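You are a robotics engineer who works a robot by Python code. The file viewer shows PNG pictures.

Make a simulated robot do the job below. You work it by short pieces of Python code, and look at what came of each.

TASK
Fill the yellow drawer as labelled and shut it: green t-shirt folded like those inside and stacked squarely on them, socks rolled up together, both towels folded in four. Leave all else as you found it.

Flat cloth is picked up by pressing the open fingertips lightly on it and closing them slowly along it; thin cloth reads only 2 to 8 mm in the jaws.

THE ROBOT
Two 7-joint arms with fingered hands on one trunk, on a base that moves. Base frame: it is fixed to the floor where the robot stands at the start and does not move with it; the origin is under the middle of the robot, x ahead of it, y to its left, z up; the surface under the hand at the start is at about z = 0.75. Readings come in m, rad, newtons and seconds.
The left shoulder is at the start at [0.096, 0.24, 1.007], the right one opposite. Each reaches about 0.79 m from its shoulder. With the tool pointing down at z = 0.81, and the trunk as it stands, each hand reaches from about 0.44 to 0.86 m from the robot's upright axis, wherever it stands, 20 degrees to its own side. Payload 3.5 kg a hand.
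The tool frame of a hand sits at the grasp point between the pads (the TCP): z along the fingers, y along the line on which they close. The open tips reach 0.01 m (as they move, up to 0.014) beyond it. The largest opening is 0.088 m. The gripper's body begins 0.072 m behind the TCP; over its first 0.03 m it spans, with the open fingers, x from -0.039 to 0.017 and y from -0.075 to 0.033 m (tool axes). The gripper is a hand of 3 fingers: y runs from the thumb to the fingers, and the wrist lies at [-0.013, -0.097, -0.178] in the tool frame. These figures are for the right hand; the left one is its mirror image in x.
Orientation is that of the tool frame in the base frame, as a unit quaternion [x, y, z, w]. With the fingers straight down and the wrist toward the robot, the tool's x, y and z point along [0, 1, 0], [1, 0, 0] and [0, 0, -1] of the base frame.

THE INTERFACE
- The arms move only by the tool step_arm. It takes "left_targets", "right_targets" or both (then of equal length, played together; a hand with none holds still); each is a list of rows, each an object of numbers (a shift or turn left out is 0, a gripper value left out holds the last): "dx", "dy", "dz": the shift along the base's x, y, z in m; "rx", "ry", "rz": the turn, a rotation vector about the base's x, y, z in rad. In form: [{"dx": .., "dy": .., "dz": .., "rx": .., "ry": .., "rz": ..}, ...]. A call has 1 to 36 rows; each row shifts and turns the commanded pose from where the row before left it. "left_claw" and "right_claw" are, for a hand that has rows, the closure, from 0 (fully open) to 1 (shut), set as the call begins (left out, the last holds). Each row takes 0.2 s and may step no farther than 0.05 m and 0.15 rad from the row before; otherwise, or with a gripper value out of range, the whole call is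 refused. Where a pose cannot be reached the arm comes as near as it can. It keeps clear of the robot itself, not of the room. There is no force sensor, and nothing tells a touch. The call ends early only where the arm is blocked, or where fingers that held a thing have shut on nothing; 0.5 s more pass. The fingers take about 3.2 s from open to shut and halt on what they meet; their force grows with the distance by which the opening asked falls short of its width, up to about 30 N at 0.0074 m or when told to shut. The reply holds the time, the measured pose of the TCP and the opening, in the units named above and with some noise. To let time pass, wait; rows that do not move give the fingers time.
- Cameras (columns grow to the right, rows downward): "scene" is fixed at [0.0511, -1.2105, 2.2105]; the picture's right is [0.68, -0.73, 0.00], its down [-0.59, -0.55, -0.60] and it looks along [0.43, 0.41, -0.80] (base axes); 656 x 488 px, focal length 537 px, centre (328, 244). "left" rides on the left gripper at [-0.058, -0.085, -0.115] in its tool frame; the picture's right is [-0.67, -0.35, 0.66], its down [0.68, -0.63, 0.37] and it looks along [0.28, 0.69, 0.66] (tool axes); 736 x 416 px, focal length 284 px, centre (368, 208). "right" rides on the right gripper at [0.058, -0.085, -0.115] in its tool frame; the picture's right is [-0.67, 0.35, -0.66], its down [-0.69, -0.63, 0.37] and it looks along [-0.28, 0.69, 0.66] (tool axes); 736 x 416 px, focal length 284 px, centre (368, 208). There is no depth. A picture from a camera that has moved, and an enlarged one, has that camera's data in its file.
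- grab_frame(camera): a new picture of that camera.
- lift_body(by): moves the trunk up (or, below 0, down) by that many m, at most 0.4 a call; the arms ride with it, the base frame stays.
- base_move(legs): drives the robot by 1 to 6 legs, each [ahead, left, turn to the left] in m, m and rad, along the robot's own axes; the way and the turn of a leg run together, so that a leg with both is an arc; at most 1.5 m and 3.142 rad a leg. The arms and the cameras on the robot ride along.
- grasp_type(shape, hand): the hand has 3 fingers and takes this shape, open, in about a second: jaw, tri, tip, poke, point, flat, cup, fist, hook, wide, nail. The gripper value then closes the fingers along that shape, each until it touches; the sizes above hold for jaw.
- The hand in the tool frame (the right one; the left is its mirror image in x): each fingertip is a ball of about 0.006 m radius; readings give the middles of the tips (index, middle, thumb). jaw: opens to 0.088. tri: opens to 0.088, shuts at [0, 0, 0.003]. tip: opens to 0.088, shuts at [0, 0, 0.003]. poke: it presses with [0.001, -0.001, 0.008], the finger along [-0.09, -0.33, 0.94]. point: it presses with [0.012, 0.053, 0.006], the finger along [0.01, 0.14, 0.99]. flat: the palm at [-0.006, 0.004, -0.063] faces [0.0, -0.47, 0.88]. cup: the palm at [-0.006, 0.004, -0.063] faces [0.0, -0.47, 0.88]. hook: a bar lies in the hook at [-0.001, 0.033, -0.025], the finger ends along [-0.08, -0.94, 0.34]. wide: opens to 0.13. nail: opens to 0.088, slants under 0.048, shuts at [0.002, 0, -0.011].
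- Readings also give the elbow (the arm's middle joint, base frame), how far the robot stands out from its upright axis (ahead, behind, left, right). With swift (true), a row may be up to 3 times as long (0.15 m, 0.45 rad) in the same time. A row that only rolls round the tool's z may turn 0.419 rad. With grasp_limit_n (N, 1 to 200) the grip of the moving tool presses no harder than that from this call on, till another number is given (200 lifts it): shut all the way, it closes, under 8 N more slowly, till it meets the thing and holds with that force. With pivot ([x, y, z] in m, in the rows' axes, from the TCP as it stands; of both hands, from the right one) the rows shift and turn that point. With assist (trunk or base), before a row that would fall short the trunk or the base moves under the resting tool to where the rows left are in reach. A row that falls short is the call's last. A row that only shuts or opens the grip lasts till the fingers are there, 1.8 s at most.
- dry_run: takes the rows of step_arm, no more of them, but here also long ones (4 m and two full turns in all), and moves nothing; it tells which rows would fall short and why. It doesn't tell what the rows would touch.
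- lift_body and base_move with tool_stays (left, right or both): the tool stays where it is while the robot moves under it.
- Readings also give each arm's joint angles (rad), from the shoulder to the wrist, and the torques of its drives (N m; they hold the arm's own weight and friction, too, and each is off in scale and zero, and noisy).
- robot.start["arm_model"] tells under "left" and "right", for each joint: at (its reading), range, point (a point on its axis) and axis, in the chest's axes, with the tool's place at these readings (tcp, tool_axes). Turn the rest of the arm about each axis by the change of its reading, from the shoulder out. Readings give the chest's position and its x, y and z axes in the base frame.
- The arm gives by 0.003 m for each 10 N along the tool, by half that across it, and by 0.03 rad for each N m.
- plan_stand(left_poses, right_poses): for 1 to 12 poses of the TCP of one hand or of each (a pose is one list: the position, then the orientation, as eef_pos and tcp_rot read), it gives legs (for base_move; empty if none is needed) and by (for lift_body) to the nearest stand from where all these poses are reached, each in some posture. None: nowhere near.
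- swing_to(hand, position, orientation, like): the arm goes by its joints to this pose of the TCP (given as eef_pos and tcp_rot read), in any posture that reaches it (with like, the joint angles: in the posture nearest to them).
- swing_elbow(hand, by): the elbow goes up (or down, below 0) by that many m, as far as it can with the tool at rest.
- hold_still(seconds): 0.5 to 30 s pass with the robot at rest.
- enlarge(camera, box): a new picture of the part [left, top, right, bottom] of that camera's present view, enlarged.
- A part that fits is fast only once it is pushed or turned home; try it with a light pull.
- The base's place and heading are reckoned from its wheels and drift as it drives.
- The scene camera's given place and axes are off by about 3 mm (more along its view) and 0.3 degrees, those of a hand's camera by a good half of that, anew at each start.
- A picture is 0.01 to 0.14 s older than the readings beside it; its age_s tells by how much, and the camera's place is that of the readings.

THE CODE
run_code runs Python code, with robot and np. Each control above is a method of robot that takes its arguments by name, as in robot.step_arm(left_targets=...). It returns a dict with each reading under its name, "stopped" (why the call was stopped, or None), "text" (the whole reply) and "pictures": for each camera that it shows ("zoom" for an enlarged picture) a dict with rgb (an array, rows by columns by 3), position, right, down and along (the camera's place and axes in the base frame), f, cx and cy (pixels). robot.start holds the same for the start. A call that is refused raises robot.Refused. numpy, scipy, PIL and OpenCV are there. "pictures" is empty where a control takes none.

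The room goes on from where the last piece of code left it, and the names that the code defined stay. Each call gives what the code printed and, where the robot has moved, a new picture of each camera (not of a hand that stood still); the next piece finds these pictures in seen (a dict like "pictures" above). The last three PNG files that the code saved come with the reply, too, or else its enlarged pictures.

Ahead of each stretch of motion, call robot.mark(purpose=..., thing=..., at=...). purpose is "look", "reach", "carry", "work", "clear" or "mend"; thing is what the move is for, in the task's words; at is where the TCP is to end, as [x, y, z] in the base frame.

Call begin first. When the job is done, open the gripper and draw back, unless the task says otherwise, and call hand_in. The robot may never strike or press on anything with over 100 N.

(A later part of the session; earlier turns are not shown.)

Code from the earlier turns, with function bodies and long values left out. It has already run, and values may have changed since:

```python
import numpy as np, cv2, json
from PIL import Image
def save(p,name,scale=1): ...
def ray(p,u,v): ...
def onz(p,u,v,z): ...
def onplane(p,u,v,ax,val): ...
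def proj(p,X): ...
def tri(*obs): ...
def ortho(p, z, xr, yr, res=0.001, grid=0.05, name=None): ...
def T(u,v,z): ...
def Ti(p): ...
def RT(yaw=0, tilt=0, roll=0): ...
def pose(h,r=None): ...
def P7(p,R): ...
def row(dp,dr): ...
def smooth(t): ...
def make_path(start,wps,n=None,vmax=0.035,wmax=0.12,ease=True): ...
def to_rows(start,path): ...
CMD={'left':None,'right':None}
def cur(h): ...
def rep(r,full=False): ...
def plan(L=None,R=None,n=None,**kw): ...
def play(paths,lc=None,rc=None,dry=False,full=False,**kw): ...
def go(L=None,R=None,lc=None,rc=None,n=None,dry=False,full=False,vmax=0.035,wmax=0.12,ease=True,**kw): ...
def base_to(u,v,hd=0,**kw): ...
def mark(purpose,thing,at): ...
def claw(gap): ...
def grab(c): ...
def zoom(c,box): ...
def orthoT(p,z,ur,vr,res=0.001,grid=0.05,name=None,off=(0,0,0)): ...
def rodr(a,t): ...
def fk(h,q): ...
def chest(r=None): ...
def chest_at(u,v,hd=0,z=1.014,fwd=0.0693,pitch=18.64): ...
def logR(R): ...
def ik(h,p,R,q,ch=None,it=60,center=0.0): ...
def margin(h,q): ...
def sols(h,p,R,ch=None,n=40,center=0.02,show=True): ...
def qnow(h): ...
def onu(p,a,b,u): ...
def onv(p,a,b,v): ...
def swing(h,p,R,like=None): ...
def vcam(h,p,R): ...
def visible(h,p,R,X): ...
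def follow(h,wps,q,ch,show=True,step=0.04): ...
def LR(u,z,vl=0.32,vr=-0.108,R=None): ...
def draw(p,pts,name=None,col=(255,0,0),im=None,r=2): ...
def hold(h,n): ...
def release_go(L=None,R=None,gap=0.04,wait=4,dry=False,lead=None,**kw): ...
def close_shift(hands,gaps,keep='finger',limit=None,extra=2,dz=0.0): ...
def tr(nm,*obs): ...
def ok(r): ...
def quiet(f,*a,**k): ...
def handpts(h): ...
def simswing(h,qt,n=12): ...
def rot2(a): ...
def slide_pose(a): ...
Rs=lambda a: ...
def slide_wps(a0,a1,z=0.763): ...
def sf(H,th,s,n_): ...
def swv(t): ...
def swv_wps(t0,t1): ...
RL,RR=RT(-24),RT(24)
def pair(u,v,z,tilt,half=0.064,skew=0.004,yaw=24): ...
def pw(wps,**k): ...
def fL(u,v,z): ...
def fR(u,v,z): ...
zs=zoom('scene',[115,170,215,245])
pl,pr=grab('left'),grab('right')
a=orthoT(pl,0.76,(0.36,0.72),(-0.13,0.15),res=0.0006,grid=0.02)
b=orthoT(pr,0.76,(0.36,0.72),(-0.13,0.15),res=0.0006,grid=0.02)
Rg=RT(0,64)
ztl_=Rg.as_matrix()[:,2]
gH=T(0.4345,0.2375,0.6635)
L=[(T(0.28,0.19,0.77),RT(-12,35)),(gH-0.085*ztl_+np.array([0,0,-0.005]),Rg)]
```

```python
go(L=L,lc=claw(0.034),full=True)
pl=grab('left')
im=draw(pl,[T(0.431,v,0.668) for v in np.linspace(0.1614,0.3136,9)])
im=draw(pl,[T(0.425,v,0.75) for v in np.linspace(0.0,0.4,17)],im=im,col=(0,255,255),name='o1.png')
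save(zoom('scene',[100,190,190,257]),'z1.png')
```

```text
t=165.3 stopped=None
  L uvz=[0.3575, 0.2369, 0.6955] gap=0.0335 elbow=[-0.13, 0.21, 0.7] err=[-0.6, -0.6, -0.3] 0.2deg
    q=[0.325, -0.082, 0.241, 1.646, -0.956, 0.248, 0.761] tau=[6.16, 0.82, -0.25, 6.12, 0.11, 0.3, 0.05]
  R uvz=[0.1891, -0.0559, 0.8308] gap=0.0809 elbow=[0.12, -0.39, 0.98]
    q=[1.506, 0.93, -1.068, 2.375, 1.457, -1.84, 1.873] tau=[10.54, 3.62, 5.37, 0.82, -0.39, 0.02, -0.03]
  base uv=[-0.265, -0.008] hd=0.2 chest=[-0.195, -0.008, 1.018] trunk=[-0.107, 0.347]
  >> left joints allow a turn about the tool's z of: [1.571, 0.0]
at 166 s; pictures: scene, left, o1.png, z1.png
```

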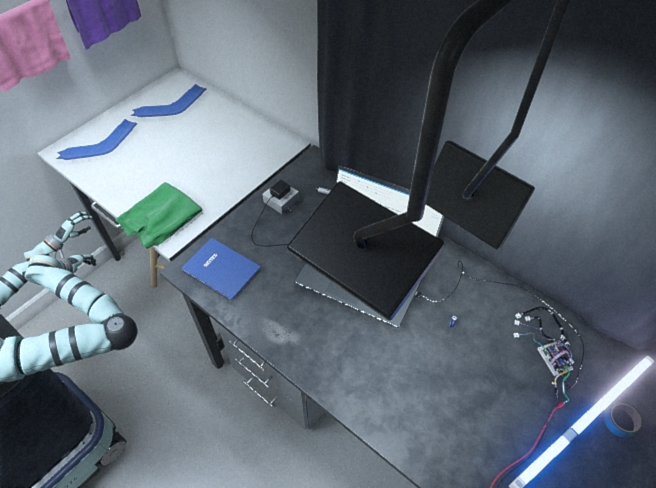

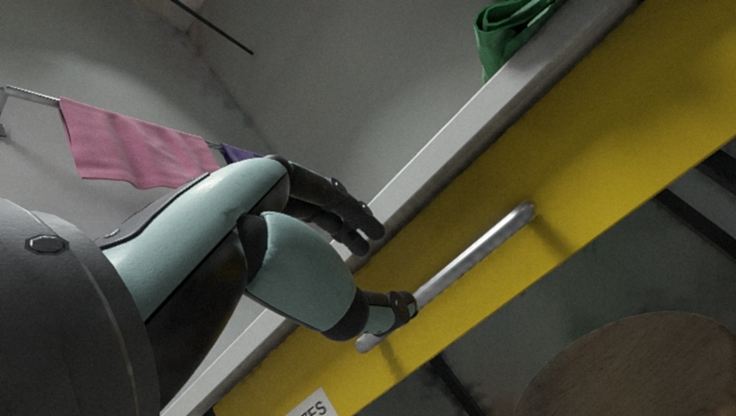

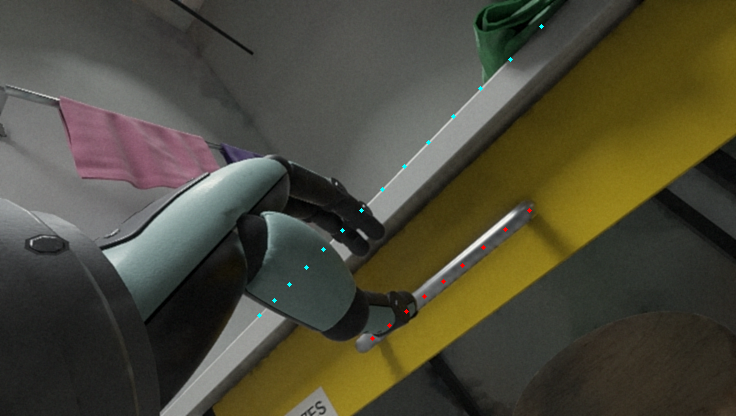

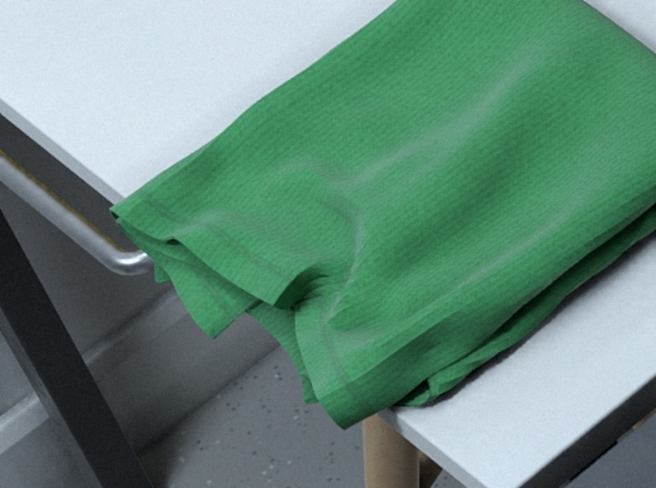

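```python
gH=T(0.4335,0.24,0.6640)
go(L=[(gH,Rg)],vmax=0.02)
r=go(L=[(gH,Rg)],lc=1,n=3,grasp_limit_n=200);print(r['left_fingertips'])
mark('work','yellow drawer',gH-T(0.38,0,0))
go(L=[(gH-T(0.345,0,0),Rg)],vmax=0.028)
for d in (0.36,0.375,0.39):
    r=go(L=[(gH-T(d,0,0),Rg)],n=2)
    e=(Ti(pose('left')[0])-Ti(gH))[0]+d
    print(d,round(e,4),r['left_joint torques'],r['left_fingertips'])
    if e>0.004: print('end stop');break
```

```text
t=169.7 stopped=None
  L uvz=[0.4334, 0.2397, 0.6647] gap=0.0335 elbow=[-0.05, 0.22, 0.72] err=[-0.1, -0.3, 0.7] 0.2deg
  R uvz=[0.1893, -0.0562, 0.8307] gap=0.0809 elbow=[0.12, -0.39, 0.98]
  base uv=[-0.265, -0.008] hd=0.2 chest=[-0.195, -0.008, 1.018] trunk=[-0.107, 0.347]
  >> left joints allow a turn about the tool's z of: [4.712, -0.349]
t=172.2 stopped=None
  L uvz=[0.4339, 0.2395, 0.6632] gap=0.0000 elbow=[-0.05, 0.21, 0.72] err=[0.4, -0.5, -0.8] 0.4deg
  R uvz=[0.1897, -0.0561, 0.8305] gap=0.0809 elbow=[0.12, -0.39, 0.98]
  base uv=[-0.265, -0.008] hd=0.2 chest=[-0.194, -0.008, 1.017] trunk=[-0.107, 0.347]
  >> left joints allow a turn about the tool's z of: [4.712, -0.349]
[[-0.0048, 0.0018, 0.0028], [0.0092, -0.0062, -0.0002], [0.0001, -0.003, 0.001]]
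t=175.7 stopped=None
  L uvz=[0.0886, 0.2377, 0.6636] gap=0.0000 elbow=[-0.37, 0.22, 0.78] err=[0.1, -2.3, -0.4] 0.4deg
  R uvz=[0.1893, -0.0566, 0.8306] gap=0.0809 elbow=[0.12, -0.39, 0.98]
  base uv=[-0.265, -0.008] hd=0.2 chest=[-0.196, -0.008, 1.018] trunk=[-0.107, 0.347]
  >> left joints allow a turn about the tool's z of: [2.269, -0.175]
t=176.7 stopped=None
  L uvz=[0.074, 0.2376, 0.6636] gap=0.0000 elbow=[-0.38, 0.22, 0.79] err=[0.5, -2.4, -0.4] 0.3deg
  R uvz=[0.1896, -0.0563, 0.8305] gap=0.0809 elbow=[0.12, -0.39, 0.98]
  base uv=[-0.265, -0.008] hd=0.2 chest=[-0.196, -0.008, 1.018] trunk=[-0.107, 0.347]
  >> left joints allow a turn about the tool's z of: [2.094, -0.175]
0.36 0.0005 [-5.75, 1.47, 2.4, 7.46, 0.54, 1.4, -0.04] [[-0.0062, 0.0016, 0.0043], [0.0082, -0.0069, -0.0026], [-0.0009, -0.0024, 0.0]]
t=177.6 stopped=None
  L uvz=[0.0591, 0.2375, 0.6638] gap=0.0000 elbow=[-0.39, 0.23, 0.8] err=[0.6, -2.5, -0.2] 0.3deg
  R uvz=[0.1895, -0.0564, 0.8306] gap=0.0809 elbow=[0.12, -0.39, 0.98]
  base uv=[-0.265, -0.008] hd=0.2 chest=[-0.196, -0.008, 1.018] trunk=[-0.107, 0.347]
  >> left joints allow a turn about the tool's z of: [2.094, 0.0]
0.375 0.0006 [-6.32, 1.49, 2.39, 7.37, 0.59, 1.52, 0.0] [[-0.0052, 0.0023, 0.0037], [0.0079, -0.0068, -0.0014], [-0.0004, -0.0034, 0.001]]
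t=178.7 stopped=None
  L uvz=[0.0507, 0.2376, 0.6635] gap=0.0000 elbow=[-0.4, 0.23, 0.81] err=[7.2, -2.4, -0.5] 0.3deg
  R uvz=[0.1908, -0.0567, 0.8297] gap=0.0809 elbow=[0.12, -0.39, 0.98]
  base uv=[-0.264, -0.008] hd=0.2 chest=[-0.193, -0.008, 1.018] trunk=[-0.107, 0.347]
  >> left joints allow a turn about the tool's z of: [2.094, 0.0]
0.39 0.0072 [-13.13, 2.63, 2.76, 3.92, 0.48, 1.58, 0.01] [[-0.0053, 0.0036, 0.0042], [0.0077, -0.0049, -0.0008], [-0.0007, -0.0019, 0.001]]
end stop
at 179 s; pictures: scene, left
```

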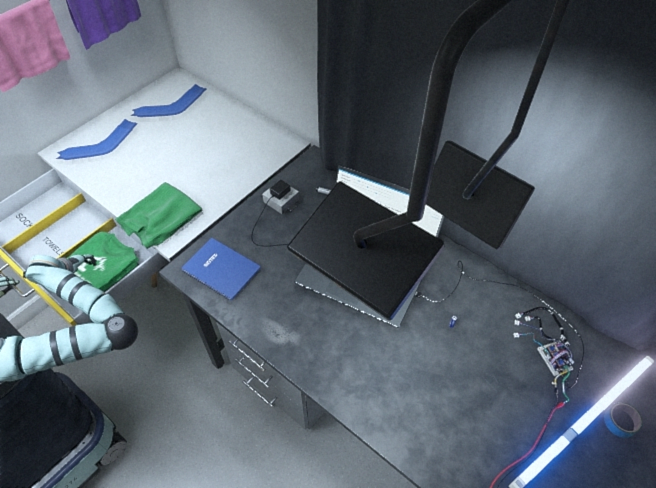

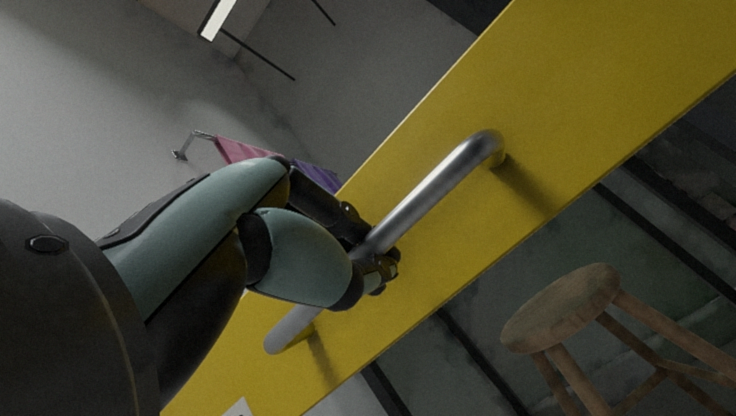

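```python
gO=T(0.055,0.2378,0.6645)
mark('clear','yellow drawer handle',T(0.03,0.24,0.76))
go(L=[(gO,Rg)],n=1)
go(L=[(gO,Rg)],n=4,lc=claw(0.036))
L=[(T(0.028,0.24,0.682),RT(0,58)),(T(0.022,0.24,0.73),RT(-5,48)),(T(0.06,0.22,0.80),RT(-15,40)),(T(0.20,0.16,0.83),RT(-22,35))]
go(L=L,dry=True)
pr=grab('right');save(pr,'z1.png')
zs=zoom('scene',[60,180,190,277]);save(zs,'z2.png')
```

```text
t=180.0 stopped=None
  L uvz=[0.0528, 0.2372, 0.6637] gap=0.0000 elbow=[-0.39, 0.24, 0.81] err=[-2.2, -0.6, -0.8] 0.3deg
  R uvz=[0.1887, -0.0552, 0.8309] gap=0.0809 elbow=[0.12, -0.39, 0.98]
  base uv=[-0.265, -0.008] hd=0.2 chest=[-0.197, -0.007, 1.018] trunk=[-0.107, 0.347]
  >> left joints allow a turn about the tool's z of: [2.094, 0.0]
t=182.3 stopped=None
  L uvz=[0.0544, 0.2368, 0.6653] gap=0.0354 elbow=[-0.39, 0.24, 0.81] err=[-0.6, -1.0, 0.8] 0.1deg
  R uvz=[0.1893, -0.0561, 0.8306] gap=0.0809 elbow=[0.12, -0.39, 0.98]
  base uv=[-0.265, -0.008] hd=0.2 chest=[-0.196, -0.008, 1.018] trunk=[-0.107, 0.347]
  >> left joints allow a turn about the tool's z of: [2.094, 0.0]
dry 11 rows: left hand would fall short: row 4, 5, 6, 7, 8, 9, 10 (row 4: joint 4 at its end (1 is at the shoulder); short by 0.015 m and 0.052 rad; the last pose is in reach with the trunk moved by 0.05 m; with assist the robot looks for a place from which the rows are in reach)
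left fingertips at the last pose, as now bent (base frame): [[0.21, 0.158, 0.841], [0.214, 0.171, 0.841], [0.173, 0.176, 0.814]]
at 183 s; pictures: scene, left, z1.png, z2.png
```

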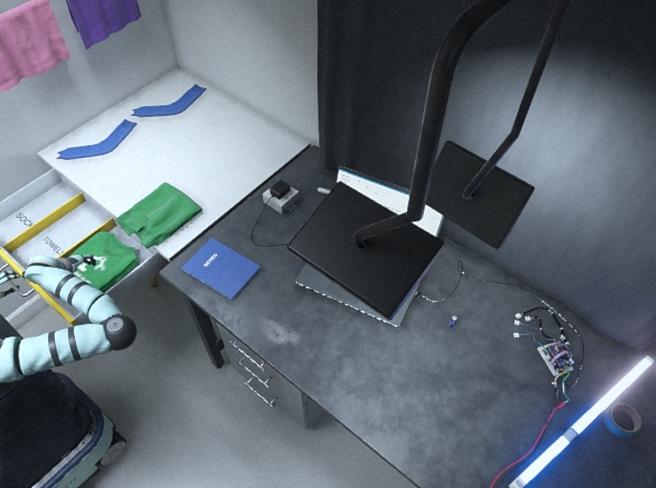

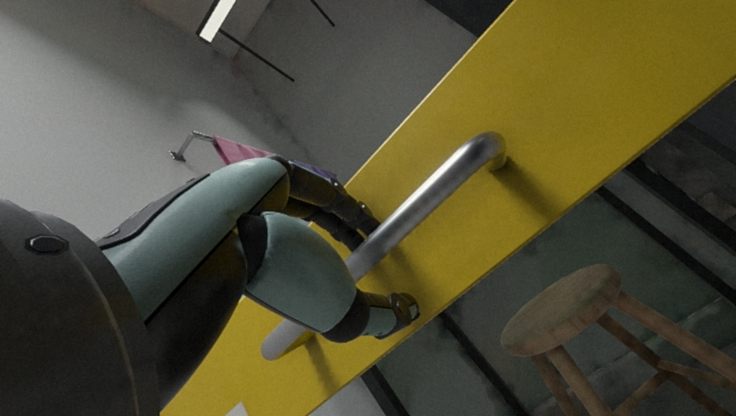

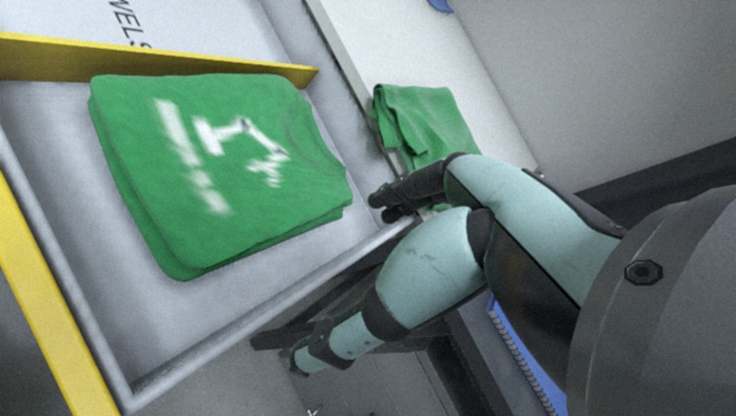

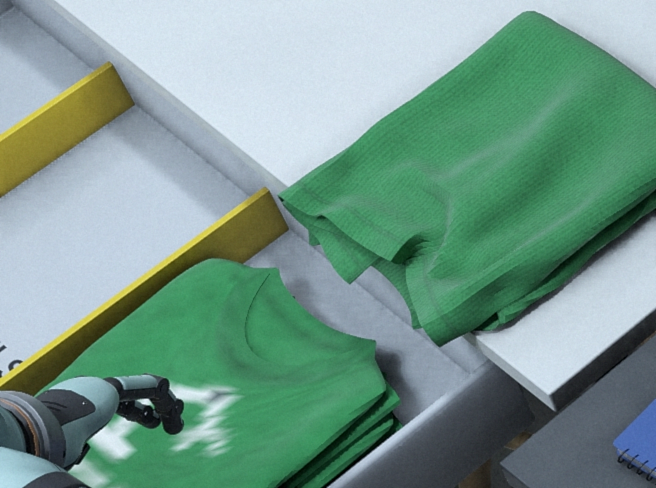

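```python
tr('stack neckL',(pr,297,90),(zs,278,268))
tr('stack neckR',(pr,345,170),(zs,375,341))
tr('stack shoulderR',(pr,352,200),(zs,386,386))
tr('packet L corner',(pr,375,86),(zs,279,196))
tr('packet flap',(pr,383,148),(zs,350,283))
tr('divider back top',(pr,319,68),(zs,266,189))
orthoT(pr,0.668,(0.08,0.46),(-0.08,0.24),res=0.0005,grid=0.02,name='o1.png');
for L in ([(T(0.028,0.24,0.682),RT(0,64)),(T(0.022,0.245,0.745),RT(-15,68)),(T(0.075,0.235,0.79),RT(-25,64)),(T(0.22,0.16,0.81),RT(-22,52))],
          [(T(0.028,0.24,0.682),RT(0,64)),(T(0.022,0.26,0.745),RT(-20,72)),(T(0.08,0.26,0.785),RT(-30,70)),(T(0.22,0.17,0.81),RT(-22,52))]):
    r=go(L=L,dry=True)
    if ok(r): break
```

```text
stack neckL [0.4111 0.1885 0.6349] [0.0084, 0.0084]
stack neckR [0.4043 0.0437 0.6623] [0.0025, 0.0025]
stack shoulderR [ 0.3812 -0.0022  0.6706] [0.0043, 0.0043]
packet L corner [0.4118 0.1099 0.7672] [0.0015, 0.0015]
packet flap [0.4043 0.036  0.7388] [0.0011, 0.0011]
divider back top [0.4354 0.2041 0.6815] [0.0006, 0.0006]
dry 12 rows: every row is in reach
left fingertips at the last pose, as now bent (base frame): [[0.226, 0.16, 0.827], [0.23, 0.174, 0.827], [0.198, 0.176, 0.789]]
at 186 s; pictures: scene, o1.png
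```

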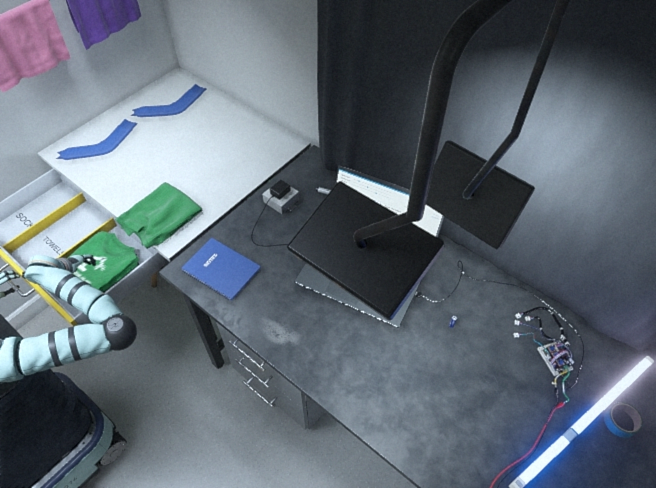

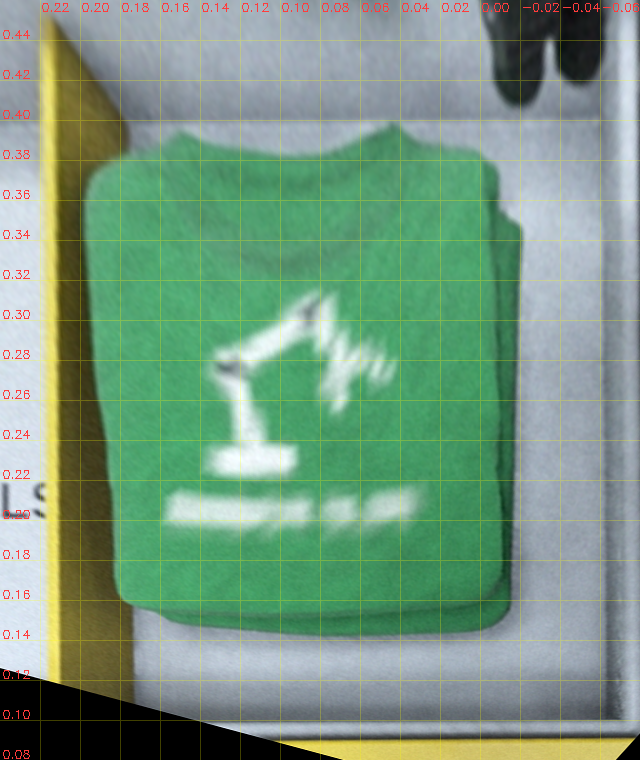

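```python
go(L=[(T(0.024,0.239,0.680),RT(0,64))],vmax=0.02)
r=robot.lift_body(by=0.09);CMD['left']=CMD['right']=None;rep(r,True);print(r['chest axes'])
def gp(u,v,z,tilt,side): return (T(u,v,z),RT(-24 if side=='L' else 24,tilt))
L=[(T(0.06,0.235,0.825),RT(-10,56)),(T(0.20,0.17,0.84),RT(-22,48)),gp(0.345,0.113,0.775,45,'L')]
R=[gp(0.27,-0.07,0.85,25,'R'),gp(0.345,-0.068,0.775,45,'R')]
r=go(L,R,dry=True)
for h,w in (('left',L),('right',R)):
    follow(h,[(Ti(cur(h)[0]),cur(h)[1])]+[(Ti(p),R_) for p,R_ in w],qnow(h),chest())
```

```text
t=188.6 stopped=None
  L uvz=[0.0242, 0.2383, 0.6808] gap=0.0354 elbow=[-0.42, 0.26, 0.84] err=[0.2, -0.7, 0.8] 0.1deg
  R uvz=[0.1893, -0.0561, 0.8307] gap=0.0809 elbow=[0.12, -0.39, 0.98]
  base uv=[-0.265, -0.008] hd=0.2 chest=[-0.196, -0.008, 1.018] trunk=[-0.107, 0.347]
  >> left joints allow a turn about the tool's z of: [1.92, 0.0]
t=190.5 stopped=None
  L uvz=[0.0246, 0.2387, 0.7702] gap=0.0354 elbow=[-0.43, 0.26, 0.91]
    q=[-0.712, 0.169, -0.194, 2.03, -0.047, 0.724, -0.255] tau=[-6.2, 1.89, 0.68, 5.24, 0.0, 0.42, 0.06]
  R uvz=[0.1897, -0.056, 0.919] gap=0.0809 elbow=[0.08, -0.39, 1.1]
    q=[1.428, 0.911, -1.187, 2.215, 1.351, -1.606, 1.705] tau=[12.08, 3.62, 6.14, 1.54, -0.23, -0.07, 0.0]
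  base uv=[-0.265, -0.008] hd=0.2 chest=[-0.237, -0.008, 1.118] trunk=[-0.197, 0.257]
[[0.9825, 0.0561, -0.1778], [-0.057, 0.9984, -0.0001], [0.1775, 0.0102, 0.9841]]
dry 13 rows: every row is in reach
left fingertips at the last pose, as now bent (base frame): [[0.355, 0.119, 0.789], [0.359, 0.133, 0.79], [0.323, 0.137, 0.756]]
right fingertips at the last pose, as now bent (base frame): [[0.377, -0.029, 0.81], [0.386, -0.04, 0.809], [0.317, -0.065, 0.74]]
l [0.02 0.24 0.77] e=0.000 m=0.46 [-0.69  0.23 -0.23  2.02  0.08  0.73 -0.36] elb [-0.42  0.28  0.91] wr [-0.18  0.25  0.76]
l [0.06 0.24 0.82] e=0.000 m=0.20 [-0.65  0.4  -0.15  2.31  0.3   0.22 -0.17] elb [-0.41  0.33  0.91] wr [-0.14  0.28  0.84]
l [0.2  0.17 0.84] e=0.000 m=0.20 [-0.07  0.41 -0.18  2.19  0.52 -0.42  0.06] elb [-0.25  0.35  0.84] wr [0.02 0.26 0.89]
l [0.34 0.11 0.78] e=0.000 m=0.43 [ 0.42  0.32 -0.32  1.53  0.48 -0.25  0.02] elb [-0.09  0.31  0.84] wr [0.17 0.2  0.83]
r [ 0.19 -0.06  0.92] e=0.000 m=0.32 [ 1.4   0.9  -1.16  2.2   1.35 -1.62  1.69] elb [ 0.08 -0.39  1.09] wr [ 0.11 -0.11  1.1 ]
r [ 0.27 -0.07  0.85] e=0.000 m=0.32 [ 1.01  0.87 -1.13  2.04  0.41 -1.15  1.56] elb [ 0.03 -0.42  0.99] wr [ 0.13 -0.15  0.97]
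r [ 0.34 -0.07  0.78] e=0.000 m=0.61 [ 0.74  0.59 -0.96  1.52 -0.64 -0.58  1.82] elb [-0.01 -0.37  0.9 ] wr [ 0.17 -0.16  0.83]
at 191 s; pictures: scene, right, left
```

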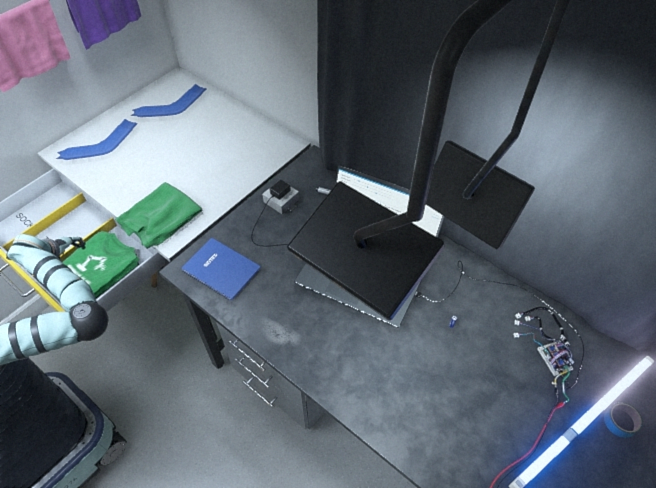

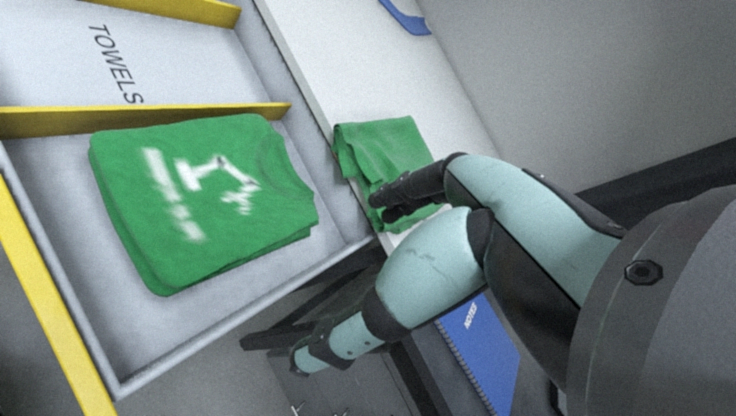

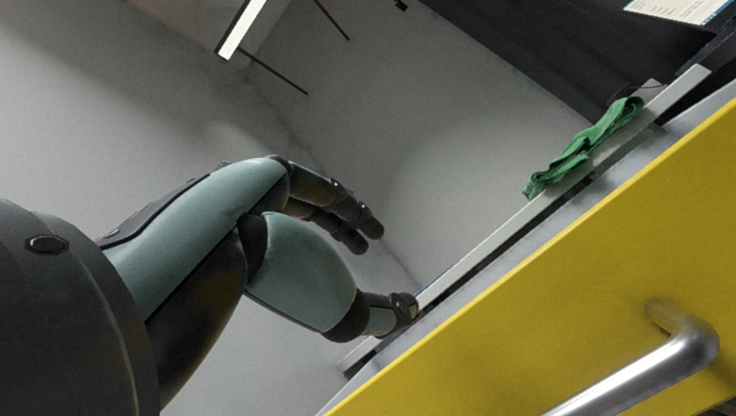

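```python
mark('reach','green t-shirt',T(0.417,0.083,0.757))
go(L,R,lc=claw(0.06),rc=claw(0.06),full=True)
pl,pr=grab('left'),grab('right')
zl=zoom('left',[330,20,650,300]);save(zl,'z1.png')
zr=zoom('right',[90,20,410,300]);save(zr,'z2.png')
```

```text
t=194.3 stopped=None
  L uvz=[0.3447, 0.1129, 0.7758] gap=0.0598 elbow=[-0.1, 0.31, 0.84] err=[-0.3, -0.1, 0.8] 0.2deg
    q=[0.408, 0.342, -0.34, 1.562, 0.367, -0.255, 0.154] tau=[8.17, 1.9, 2.98, 5.84, -0.1, 0.44, 0.08]
  R uvz=[0.3449, -0.0675, 0.7764] gap=0.0616 elbow=[0.0, -0.38, 0.92] err=[-0.1, 0.5, 1.4] 0.1deg
    q=[0.791, 0.641, -1.059, 1.548, -0.63, -0.661, 1.929] tau=[10.75, 3.76, 5.11, 4.17, -0.21, -0.21, -0.06]
  base uv=[-0.265, -0.008] hd=0.2 chest=[-0.236, -0.008, 1.119] trunk=[-0.197, 0.257]
  >> left joints allow a turn about the tool's z of: [4.887, -0.349]
  >> right joints allow a turn about the tool's z of: [1.745, -0.698]
at 194 s; pictures: scene, right, left, z1.png, z2.png
```

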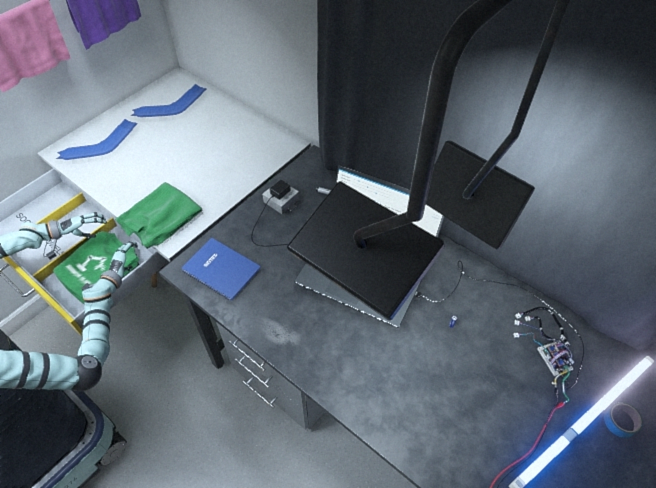

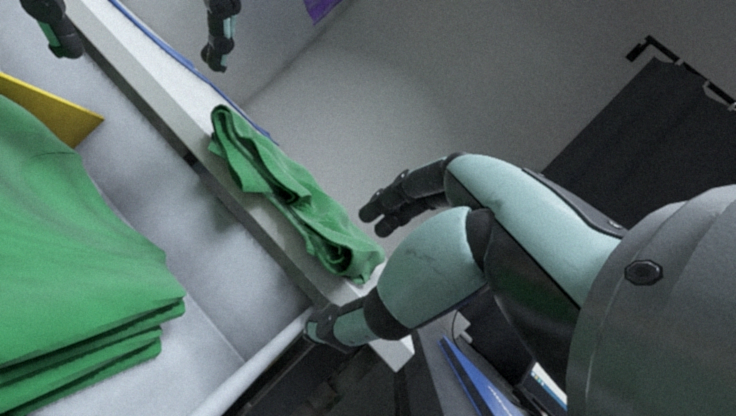

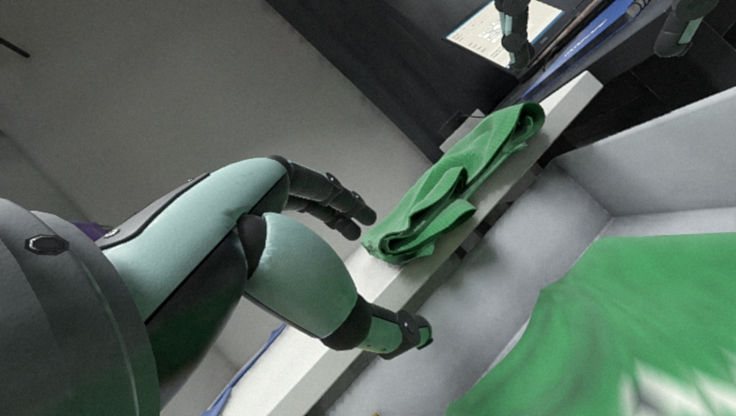

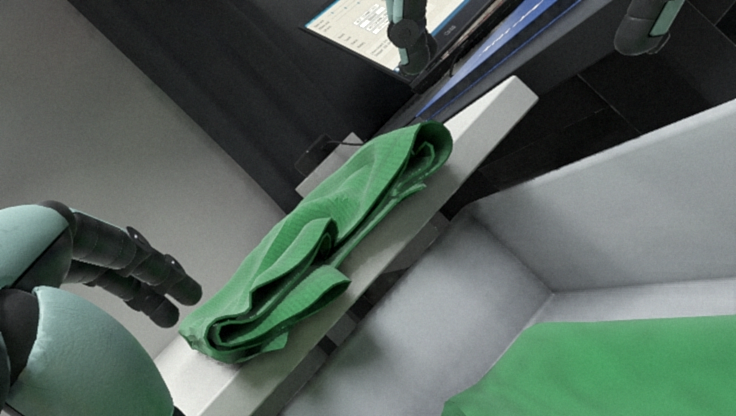

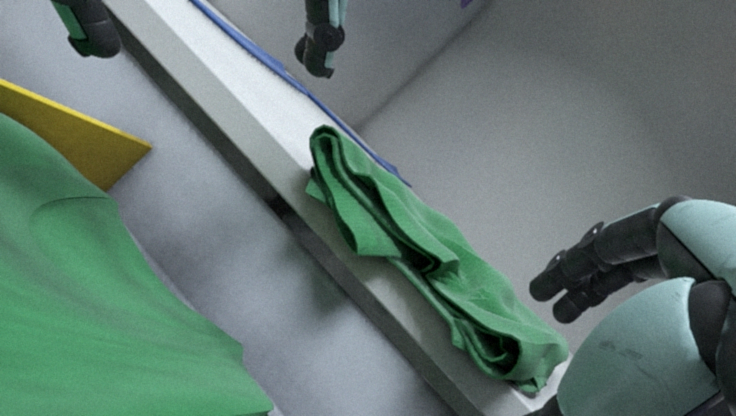

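```python
tr('neck pt L',(zl,283,347),(zr,307,191))
tr('neck pt R',(zl,426,185),(zr,453,344))
tr('flap corner',(zl,350,283),(zr,359,255))
tr('hem loop L',(zl,208,335),(zr,322,128))
tr('hem loop R',(zl,449,135),(zr,517,375))
print('table edge top',Ti(onz(zl,513,77,0.75)),Ti(onz(zl,243,362,0.75)),Ti(onz(zr,245,140,0.75)))
print('table edge via u',onu(zl,513,77,0.425),onu(zl,537,98,0.425),onu(zr,245,140,0.425))
tr('stack neckL',(pl,540,289),(pr,77,151))
tr('stack neckR',(pl,600,237),(pr,165,249))
```

```text
neck pt L [0.4019 0.0806 0.7452] [0.0001, 0.0001]
neck pt R [ 0.4    -0.0354  0.7479] [0.0008, 0.0008]
flap corner [0.4001 0.0329 0.7428] [0.0001, 0.0001]
hem loop L [0.4036 0.1027 0.7752] [0.001, 0.001]
hem loop R [ 0.4035 -0.0686  0.7582] [0.0008, 0.0008]
table edge top [ 0.42069431 -0.1418074   0.75      ] [0.42455492 0.09835687 0.75      ] [0.36215313 0.09091021 0.75      ]
table edge via u [ 0.425      -0.14665898  0.74910516] [ 0.425      -0.14760372  0.72936342] [0.425      0.15051598 0.73292329]
stack neckL [0.3198 0.0703 0.7168] [0.0011, 0.0011]
stack neckR [0.3457 0.0151 0.6984] [0.0028, 0.0028]
at 194 s; pictures: none, as the robot has not moved
```

```python
tl=52
def edge_poses(vp,side):
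    R_=RT(-24 if side=='L' else 24,tl);M=R_.as_matrix()
    a=T(0.4115,vp,0.732)+0.031*M[:,1]-0.0035*M[:,2]
    b=T(0.4135,vp,0.751)+0.006*M[:,1]-0.0035*M[:,2]
    return a,b,R_
aL,bL,RgL=edge_poses(0.084,'L');aR,bR,RgR=edge_poses(-0.040,'R')
print(Ti(aL),Ti(bL),Ti(aR),Ti(bR))
L=[(aL+T(-0.03,0.008,0.003),RgL),(aL,RgL)];R=[(aR+T(-0.03,-0.008,0.003),RgR),(aR,RgR)]
follow('left',[(Ti(cur('left')[0]),cur('left')[1])]+[(Ti(p),R_) for p,R_ in L],qnow('left'),chest())
r=go(L,R,dry=True,vmax=0.015,wmax=0.05)
if ok(r):
    go(L,R,vmax=0.015,wmax=0.05,lc=claw(0.05),rc=claw(0.05),full=True)
    save(zoom('left',[250,120,570,380]),'z1.png')
    save(zoom('right',[166,120,486,380]),'z2.png')
```

```text
[0.42641588 0.07735902 0.75858315] [0.41435502 0.08361932 0.75788288] [ 0.42641588 -0.03335902  0.75858315] [ 0.41435502 -0.03961932  0.75788288]
l [0.34 0.11 0.78] e=0.000 m=0.76 [ 0.42  0.36 -0.36  1.54  0.35 -0.23  0.18] elb [-0.09  0.32  0.84] wr [0.17 0.2  0.83]
l [0.4  0.09 0.76] e=0.000 m=0.66 [ 0.59  0.26 -0.39  1.17  0.25  0.11  0.09] elb [-0.04  0.28  0.85] wr [0.22 0.18 0.79]
l [0.43 0.08 0.76] e=0.000 m=0.64 [ 0.72  0.24 -0.43  0.96  0.25  0.21  0.09] elb [-0.01  0.26  0.87] wr [0.25 0.17 0.79]
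dry 7 rows: every row is in reach
left fingertips at the last pose, as now bent (base frame): [[0.443, 0.086, 0.784], [0.447, 0.099, 0.785], [0.401, 0.107, 0.728]]
right fingertips at the last pose, as now bent (base frame): [[0.447, 0.005, 0.786], [0.454, -0.007, 0.786], [0.409, -0.02, 0.729]]
t=196.2 stopped=None
  L uvz=[0.426, 0.0773, 0.7591] gap=0.0502 elbow=[-0.01, 0.27, 0.87] err=[-0.4, -0.0, 0.5] 0.4deg
    q=[0.703, 0.241, -0.415, 1.009, 0.272, 0.171, 0.072] tau=[11.82, 1.68, 2.67, 4.96, -0.02, 0.45, 0.03]
  R uvz=[0.4257, -0.0336, 0.7596] gap=0.0489 elbow=[0.04, -0.29, 0.92] err=[-0.7, -0.2, 1.0] 0.2deg
    q=[0.941, 0.354, -1.045, 0.948, -1.325, -0.55, 2.567] tau=[13.06, 2.02, 4.03, 3.43, -0.08, -0.41, -0.01]
  base uv=[-0.265, -0.008] hd=0.2 chest=[-0.236, -0.008, 1.118] trunk=[-0.197, 0.257]
  >> left joints allow a turn about the tool's z of: [4.887, -0.524]
  >> right joints allow a turn about the tool's z of: [1.745, -0.698]
at 196 s; pictures: scene, right, left, z1.png, z2.png
```

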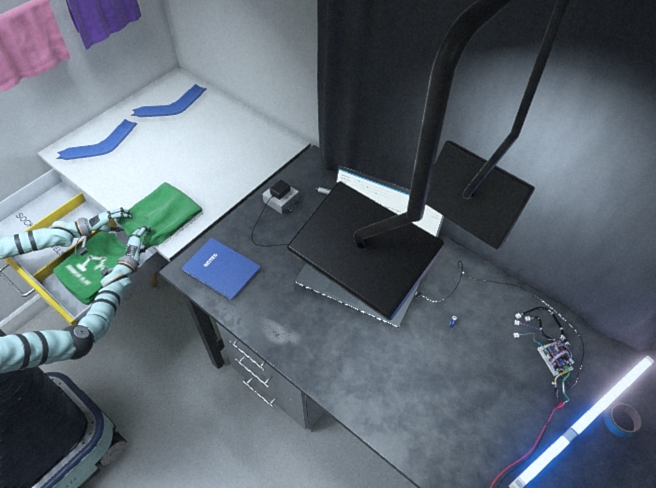

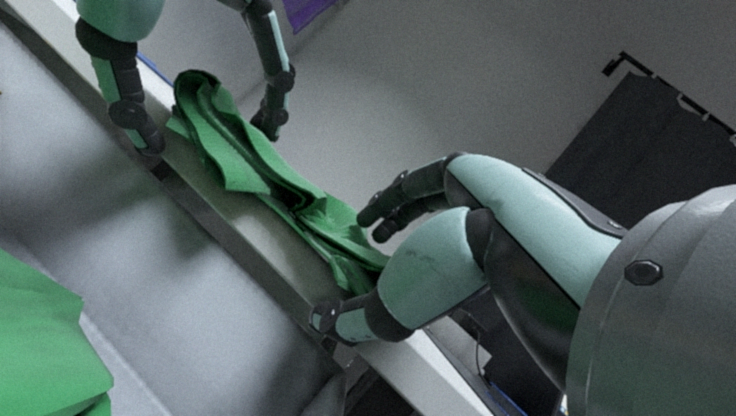

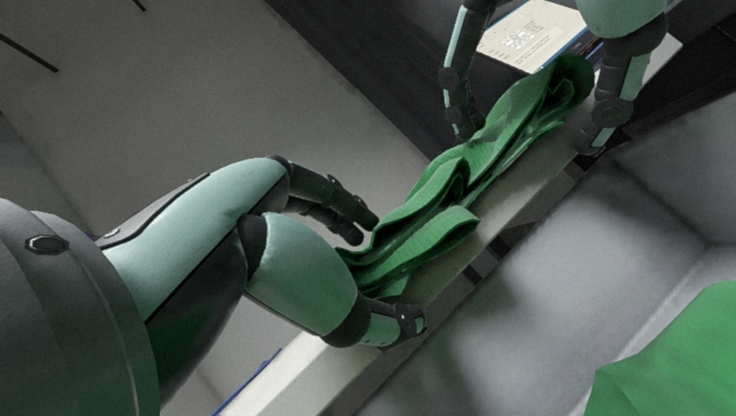

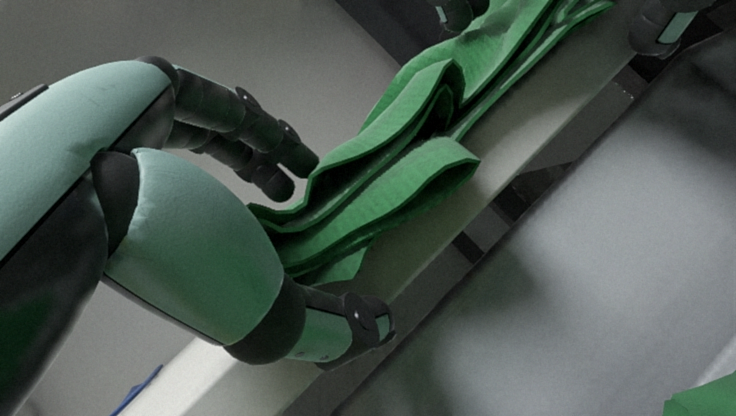

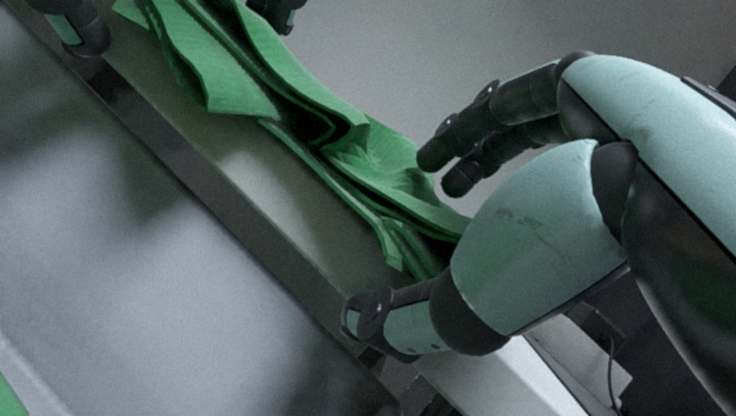

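```python
r=go([(bL,RgL)],[(bR,RgR)],n=9,ease=False,lc=1,rc=1,grasp_limit_n=18,full=True)
print(r['left_fingertips'],r['right_fingertips'])
save(zoom('left',[250,20,650,340]),'z1.png')
save(zoom('right',[86,20,486,340]),'z2.png')
save(zoom('scene',[100,180,210,262]),'z3.png')
```

```text
t=198.5 stopped=None
  L uvz=[0.413, 0.0833, 0.7589] gap=0.0000 elbow=[-0.03, 0.27, 0.86] err=[-1.3, -0.3, 1.0] 0.2deg
    q=[0.651, 0.257, -0.407, 1.084, 0.272, 0.148, 0.072] tau=[8.99, 2.16, 1.96, 3.63, -0.08, -0.07, -0.02]
  R uvz=[0.4136, -0.04, 0.7599] gap=0.0000 elbow=[0.03, -0.3, 0.91] err=[-0.8, -0.3, 2.0] 0.1deg
    q=[0.899, 0.391, -1.028, 1.035, -1.283, -0.552, 2.496] tau=[10.16, 3.3, 3.79, 2.35, 0.14, 0.08, -0.05]
  base uv=[-0.265, -0.008] hd=0.2 chest=[-0.237, -0.008, 1.119] trunk=[-0.197, 0.257]
  >> left joints allow a turn about the tool's z of: [4.887, -0.524]
  >> right joints allow a turn about the tool's z of: [1.745, -0.873]
[[-0.005, 0.0068, 0.0051], [0.0098, 0.0099, 0.0059], [-0.0002, -0.0092, 0.0042]] [[0.0059, 0.0068, 0.0042], [-0.01, 0.0054, 0.0063], [-0.0004, -0.0117, 0.0032]]
at 199 s; pictures: scene, right, left, z1.png, z2.png, z3.png
```

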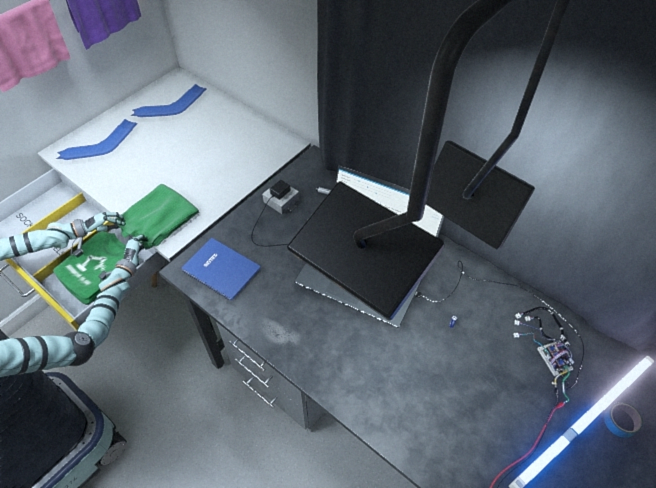

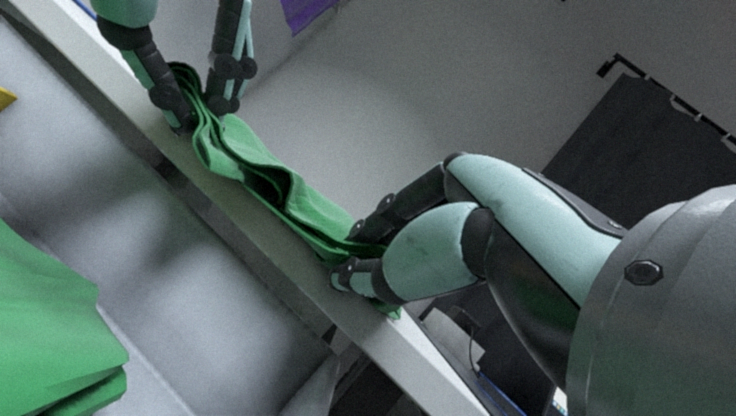

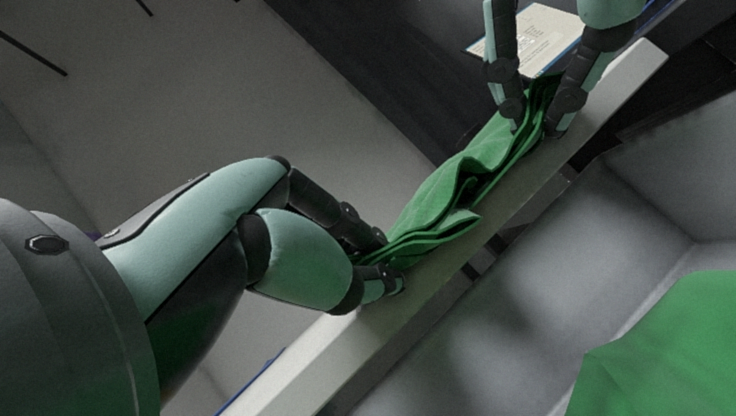

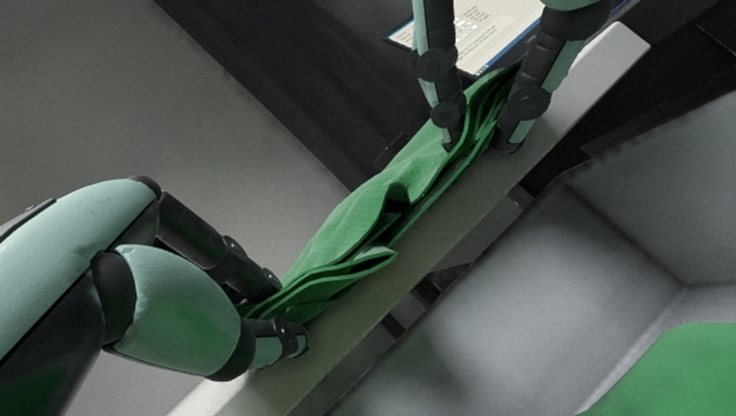

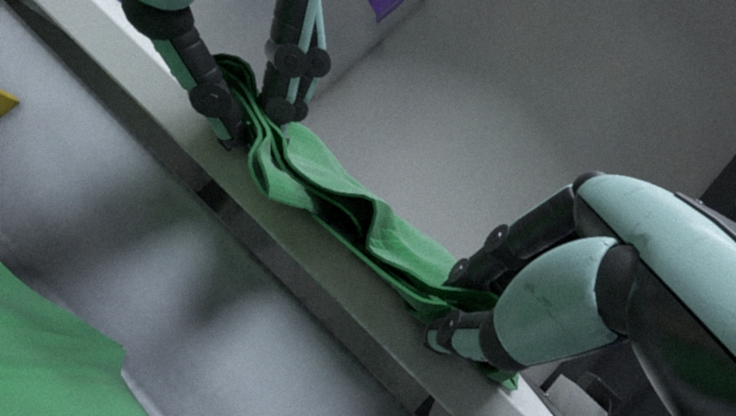

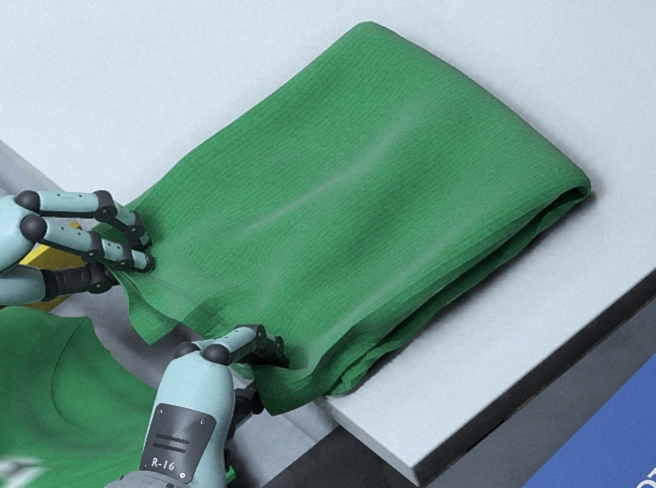

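```python
mark('carry','green t-shirt',T(0.365,0.157,0.70))
k=dict(half=0.0625,skew=0.0)
L,R=pw([(0.408,0.024,0.80,42),(0.40,0.035,0.90,24),(0.375,0.055,0.985,14),(0.27,0.08,0.975,12),(0.165,0.094,0.93,12)],**k)
r=go(L,R,dry=True,vmax=0.02,wmax=0.07)
for h,w in (('left',L),('right',R)):
    follow(h,[(Ti(cur(h)[0]),cur(h)[1])]+[(Ti(p),R_) for p,R_ in w],qnow(h),chest())
```

```text
dry 27 rows: every row is in reach
left fingertips at the last pose, as now bent (base frame): [[0.158, 0.158, 0.927], [0.166, 0.171, 0.926], [0.148, 0.168, 0.925]]
right fingertips at the last pose, as now bent (base frame): [[0.165, 0.047, 0.928], [0.17, 0.038, 0.927], [0.154, 0.037, 0.925]]
l [0.41 0.08 0.76] e=0.000 m=0.66 [ 0.67  0.26 -0.43  1.04  0.29  0.18  0.06] elb [-0.02  0.27  0.87] wr [0.24 0.18 0.79]
l [0.41 0.09 0.8 ] e=0.000 m=0.69 [ 0.66  0.31 -0.37  1.33  0.42 -0.33  0.2 ] elb [-0.03  0.29  0.87] wr [0.24 0.18 0.87]
l [0.4 0.1 0.9] e=0.000 m=0.75 [ 0.86  0.42 -0.32  1.56  0.79 -1.15  0.5 ] elb [0.03 0.31 0.92] wr [0.26 0.17 1.02]
l [0.37 0.12 0.98] e=0.000 m=0.85 [ 1.04  0.52 -0.28  1.65  1.14 -1.65  0.73] elb [0.06 0.32 0.97] wr [0.26 0.18 1.13]
l [0.27 0.14 0.98] e=0.000 m=0.42 [ 0.83  0.68 -0.26  2.1   1.31 -1.86  1.02] elb [0.01 0.38 0.95] wr [0.15 0.21 1.13]
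l [0.16 0.16 0.93] e=0.000 m=0.03 [ 0.51  0.75 -0.23  2.48  1.25 -1.89  1.14] elb [-0.07  0.42  0.91] wr [0.05 0.22 1.08]
r [ 0.41 -0.04  0.76] e=0.000 m=0.46 [ 0.89  0.36 -0.99  0.99 -1.37 -0.52  2.54] elb [ 0.03 -0.29  0.91] wr [ 0.24 -0.13  0.79]
r [ 0.41 -0.04  0.8 ] e=0.000 m=0.81 [ 0.97  0.51 -1.02  1.28 -0.42 -0.53  1.73] elb [ 0.04 -0.33  0.94] wr [ 0.24 -0.13  0.87]
r [ 0.4  -0.03  0.9 ] e=0.000 m=1.00 [ 1.41  0.7  -1.28  1.5   0.67 -0.85  1.39] elb [ 0.1  -0.34  1.07] wr [ 0.26 -0.1   1.02]
r [ 0.38 -0.01  0.98] e=0.000 m=0.98 [ 1.65  0.72 -1.28  1.53  1.2  -1.11  1.28] elb [ 0.11 -0.32  1.14] wr [ 0.26 -0.07  1.13]
r [0.27 0.02 0.98] e=0.000 m=0.60 [ 1.66  0.74 -1.3   1.91  1.19 -1.41  1.68] elb [ 0.11 -0.33  1.14] wr [ 0.15 -0.05  1.13]
r [0.16 0.03 0.93] e=0.000 m=0.29 [ 1.6   0.65 -1.38  2.22  1.13 -1.75  2.12] elb [ 0.12 -0.31  1.11] wr [ 0.05 -0.03  1.08]
at 199 s; pictures: scene
```

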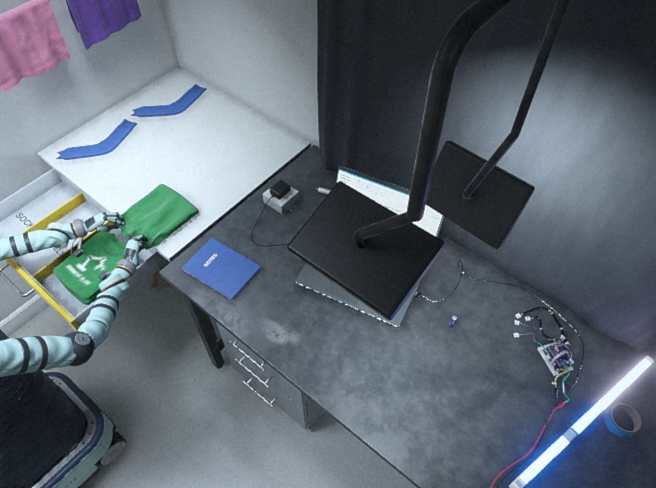

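```python
L,R=pw([(0.408,0.024,0.80,42),(0.40,0.035,0.90,22),(0.375,0.055,0.985,10),(0.27,0.08,0.975,5),(0.16,0.094,0.925,3)],**k)
r=go(L,R,dry=True,vmax=0.02,wmax=0.07)
if ok(r):
    go(L,R,vmax=0.02,wmax=0.07,full=True)
    zs=zoom('scene',[30,190,190,309]);save(zs,'z1.png')
```

```text
dry 28 rows: every row is in reach
left fingertips at the last pose, as now bent (base frame): [[0.152, 0.157, 0.921], [0.161, 0.17, 0.92], [0.142, 0.168, 0.921]]
right fingertips at the last pose, as now bent (base frame): [[0.16, 0.046, 0.923], [0.165, 0.037, 0.922], [0.148, 0.036, 0.922]]
t=205.4 stopped=None
  L uvz=[0.1588, 0.1568, 0.9253] gap=0.0000 elbow=[-0.04, 0.4, 0.91] err=[-1.2, 0.3, 0.3] 0.4deg
    q=[0.597, 0.693, -0.232, 2.447, 1.489, -2.185, 1.3] tau=[8.29, 5.05, 3.69, 1.98, -0.35, -0.24, 0.0]
  R uvz=[0.1592, 0.0323, 0.926] gap=0.0000 elbow=[0.12, -0.29, 1.18] err=[-0.8, 0.8, 1.0] 0.3deg
    q=[1.845, 0.668, -1.555, 2.169, 1.299, -1.51, 2.114] tau=[12.71, 3.6, 5.12, 0.25, -0.21, -0.32, -0.11]
  base uv=[-0.265, -0.008] hd=0.2 chest=[-0.237, -0.007, 1.119] trunk=[-0.197, 0.257]
  >> left joints allow a turn about the tool's z of: [2.443, -0.524]
  >> right joints allow a turn about the tool's z of: [1.047, -2.793]
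at 206 s; pictures: scene, right, left, z1.png
```

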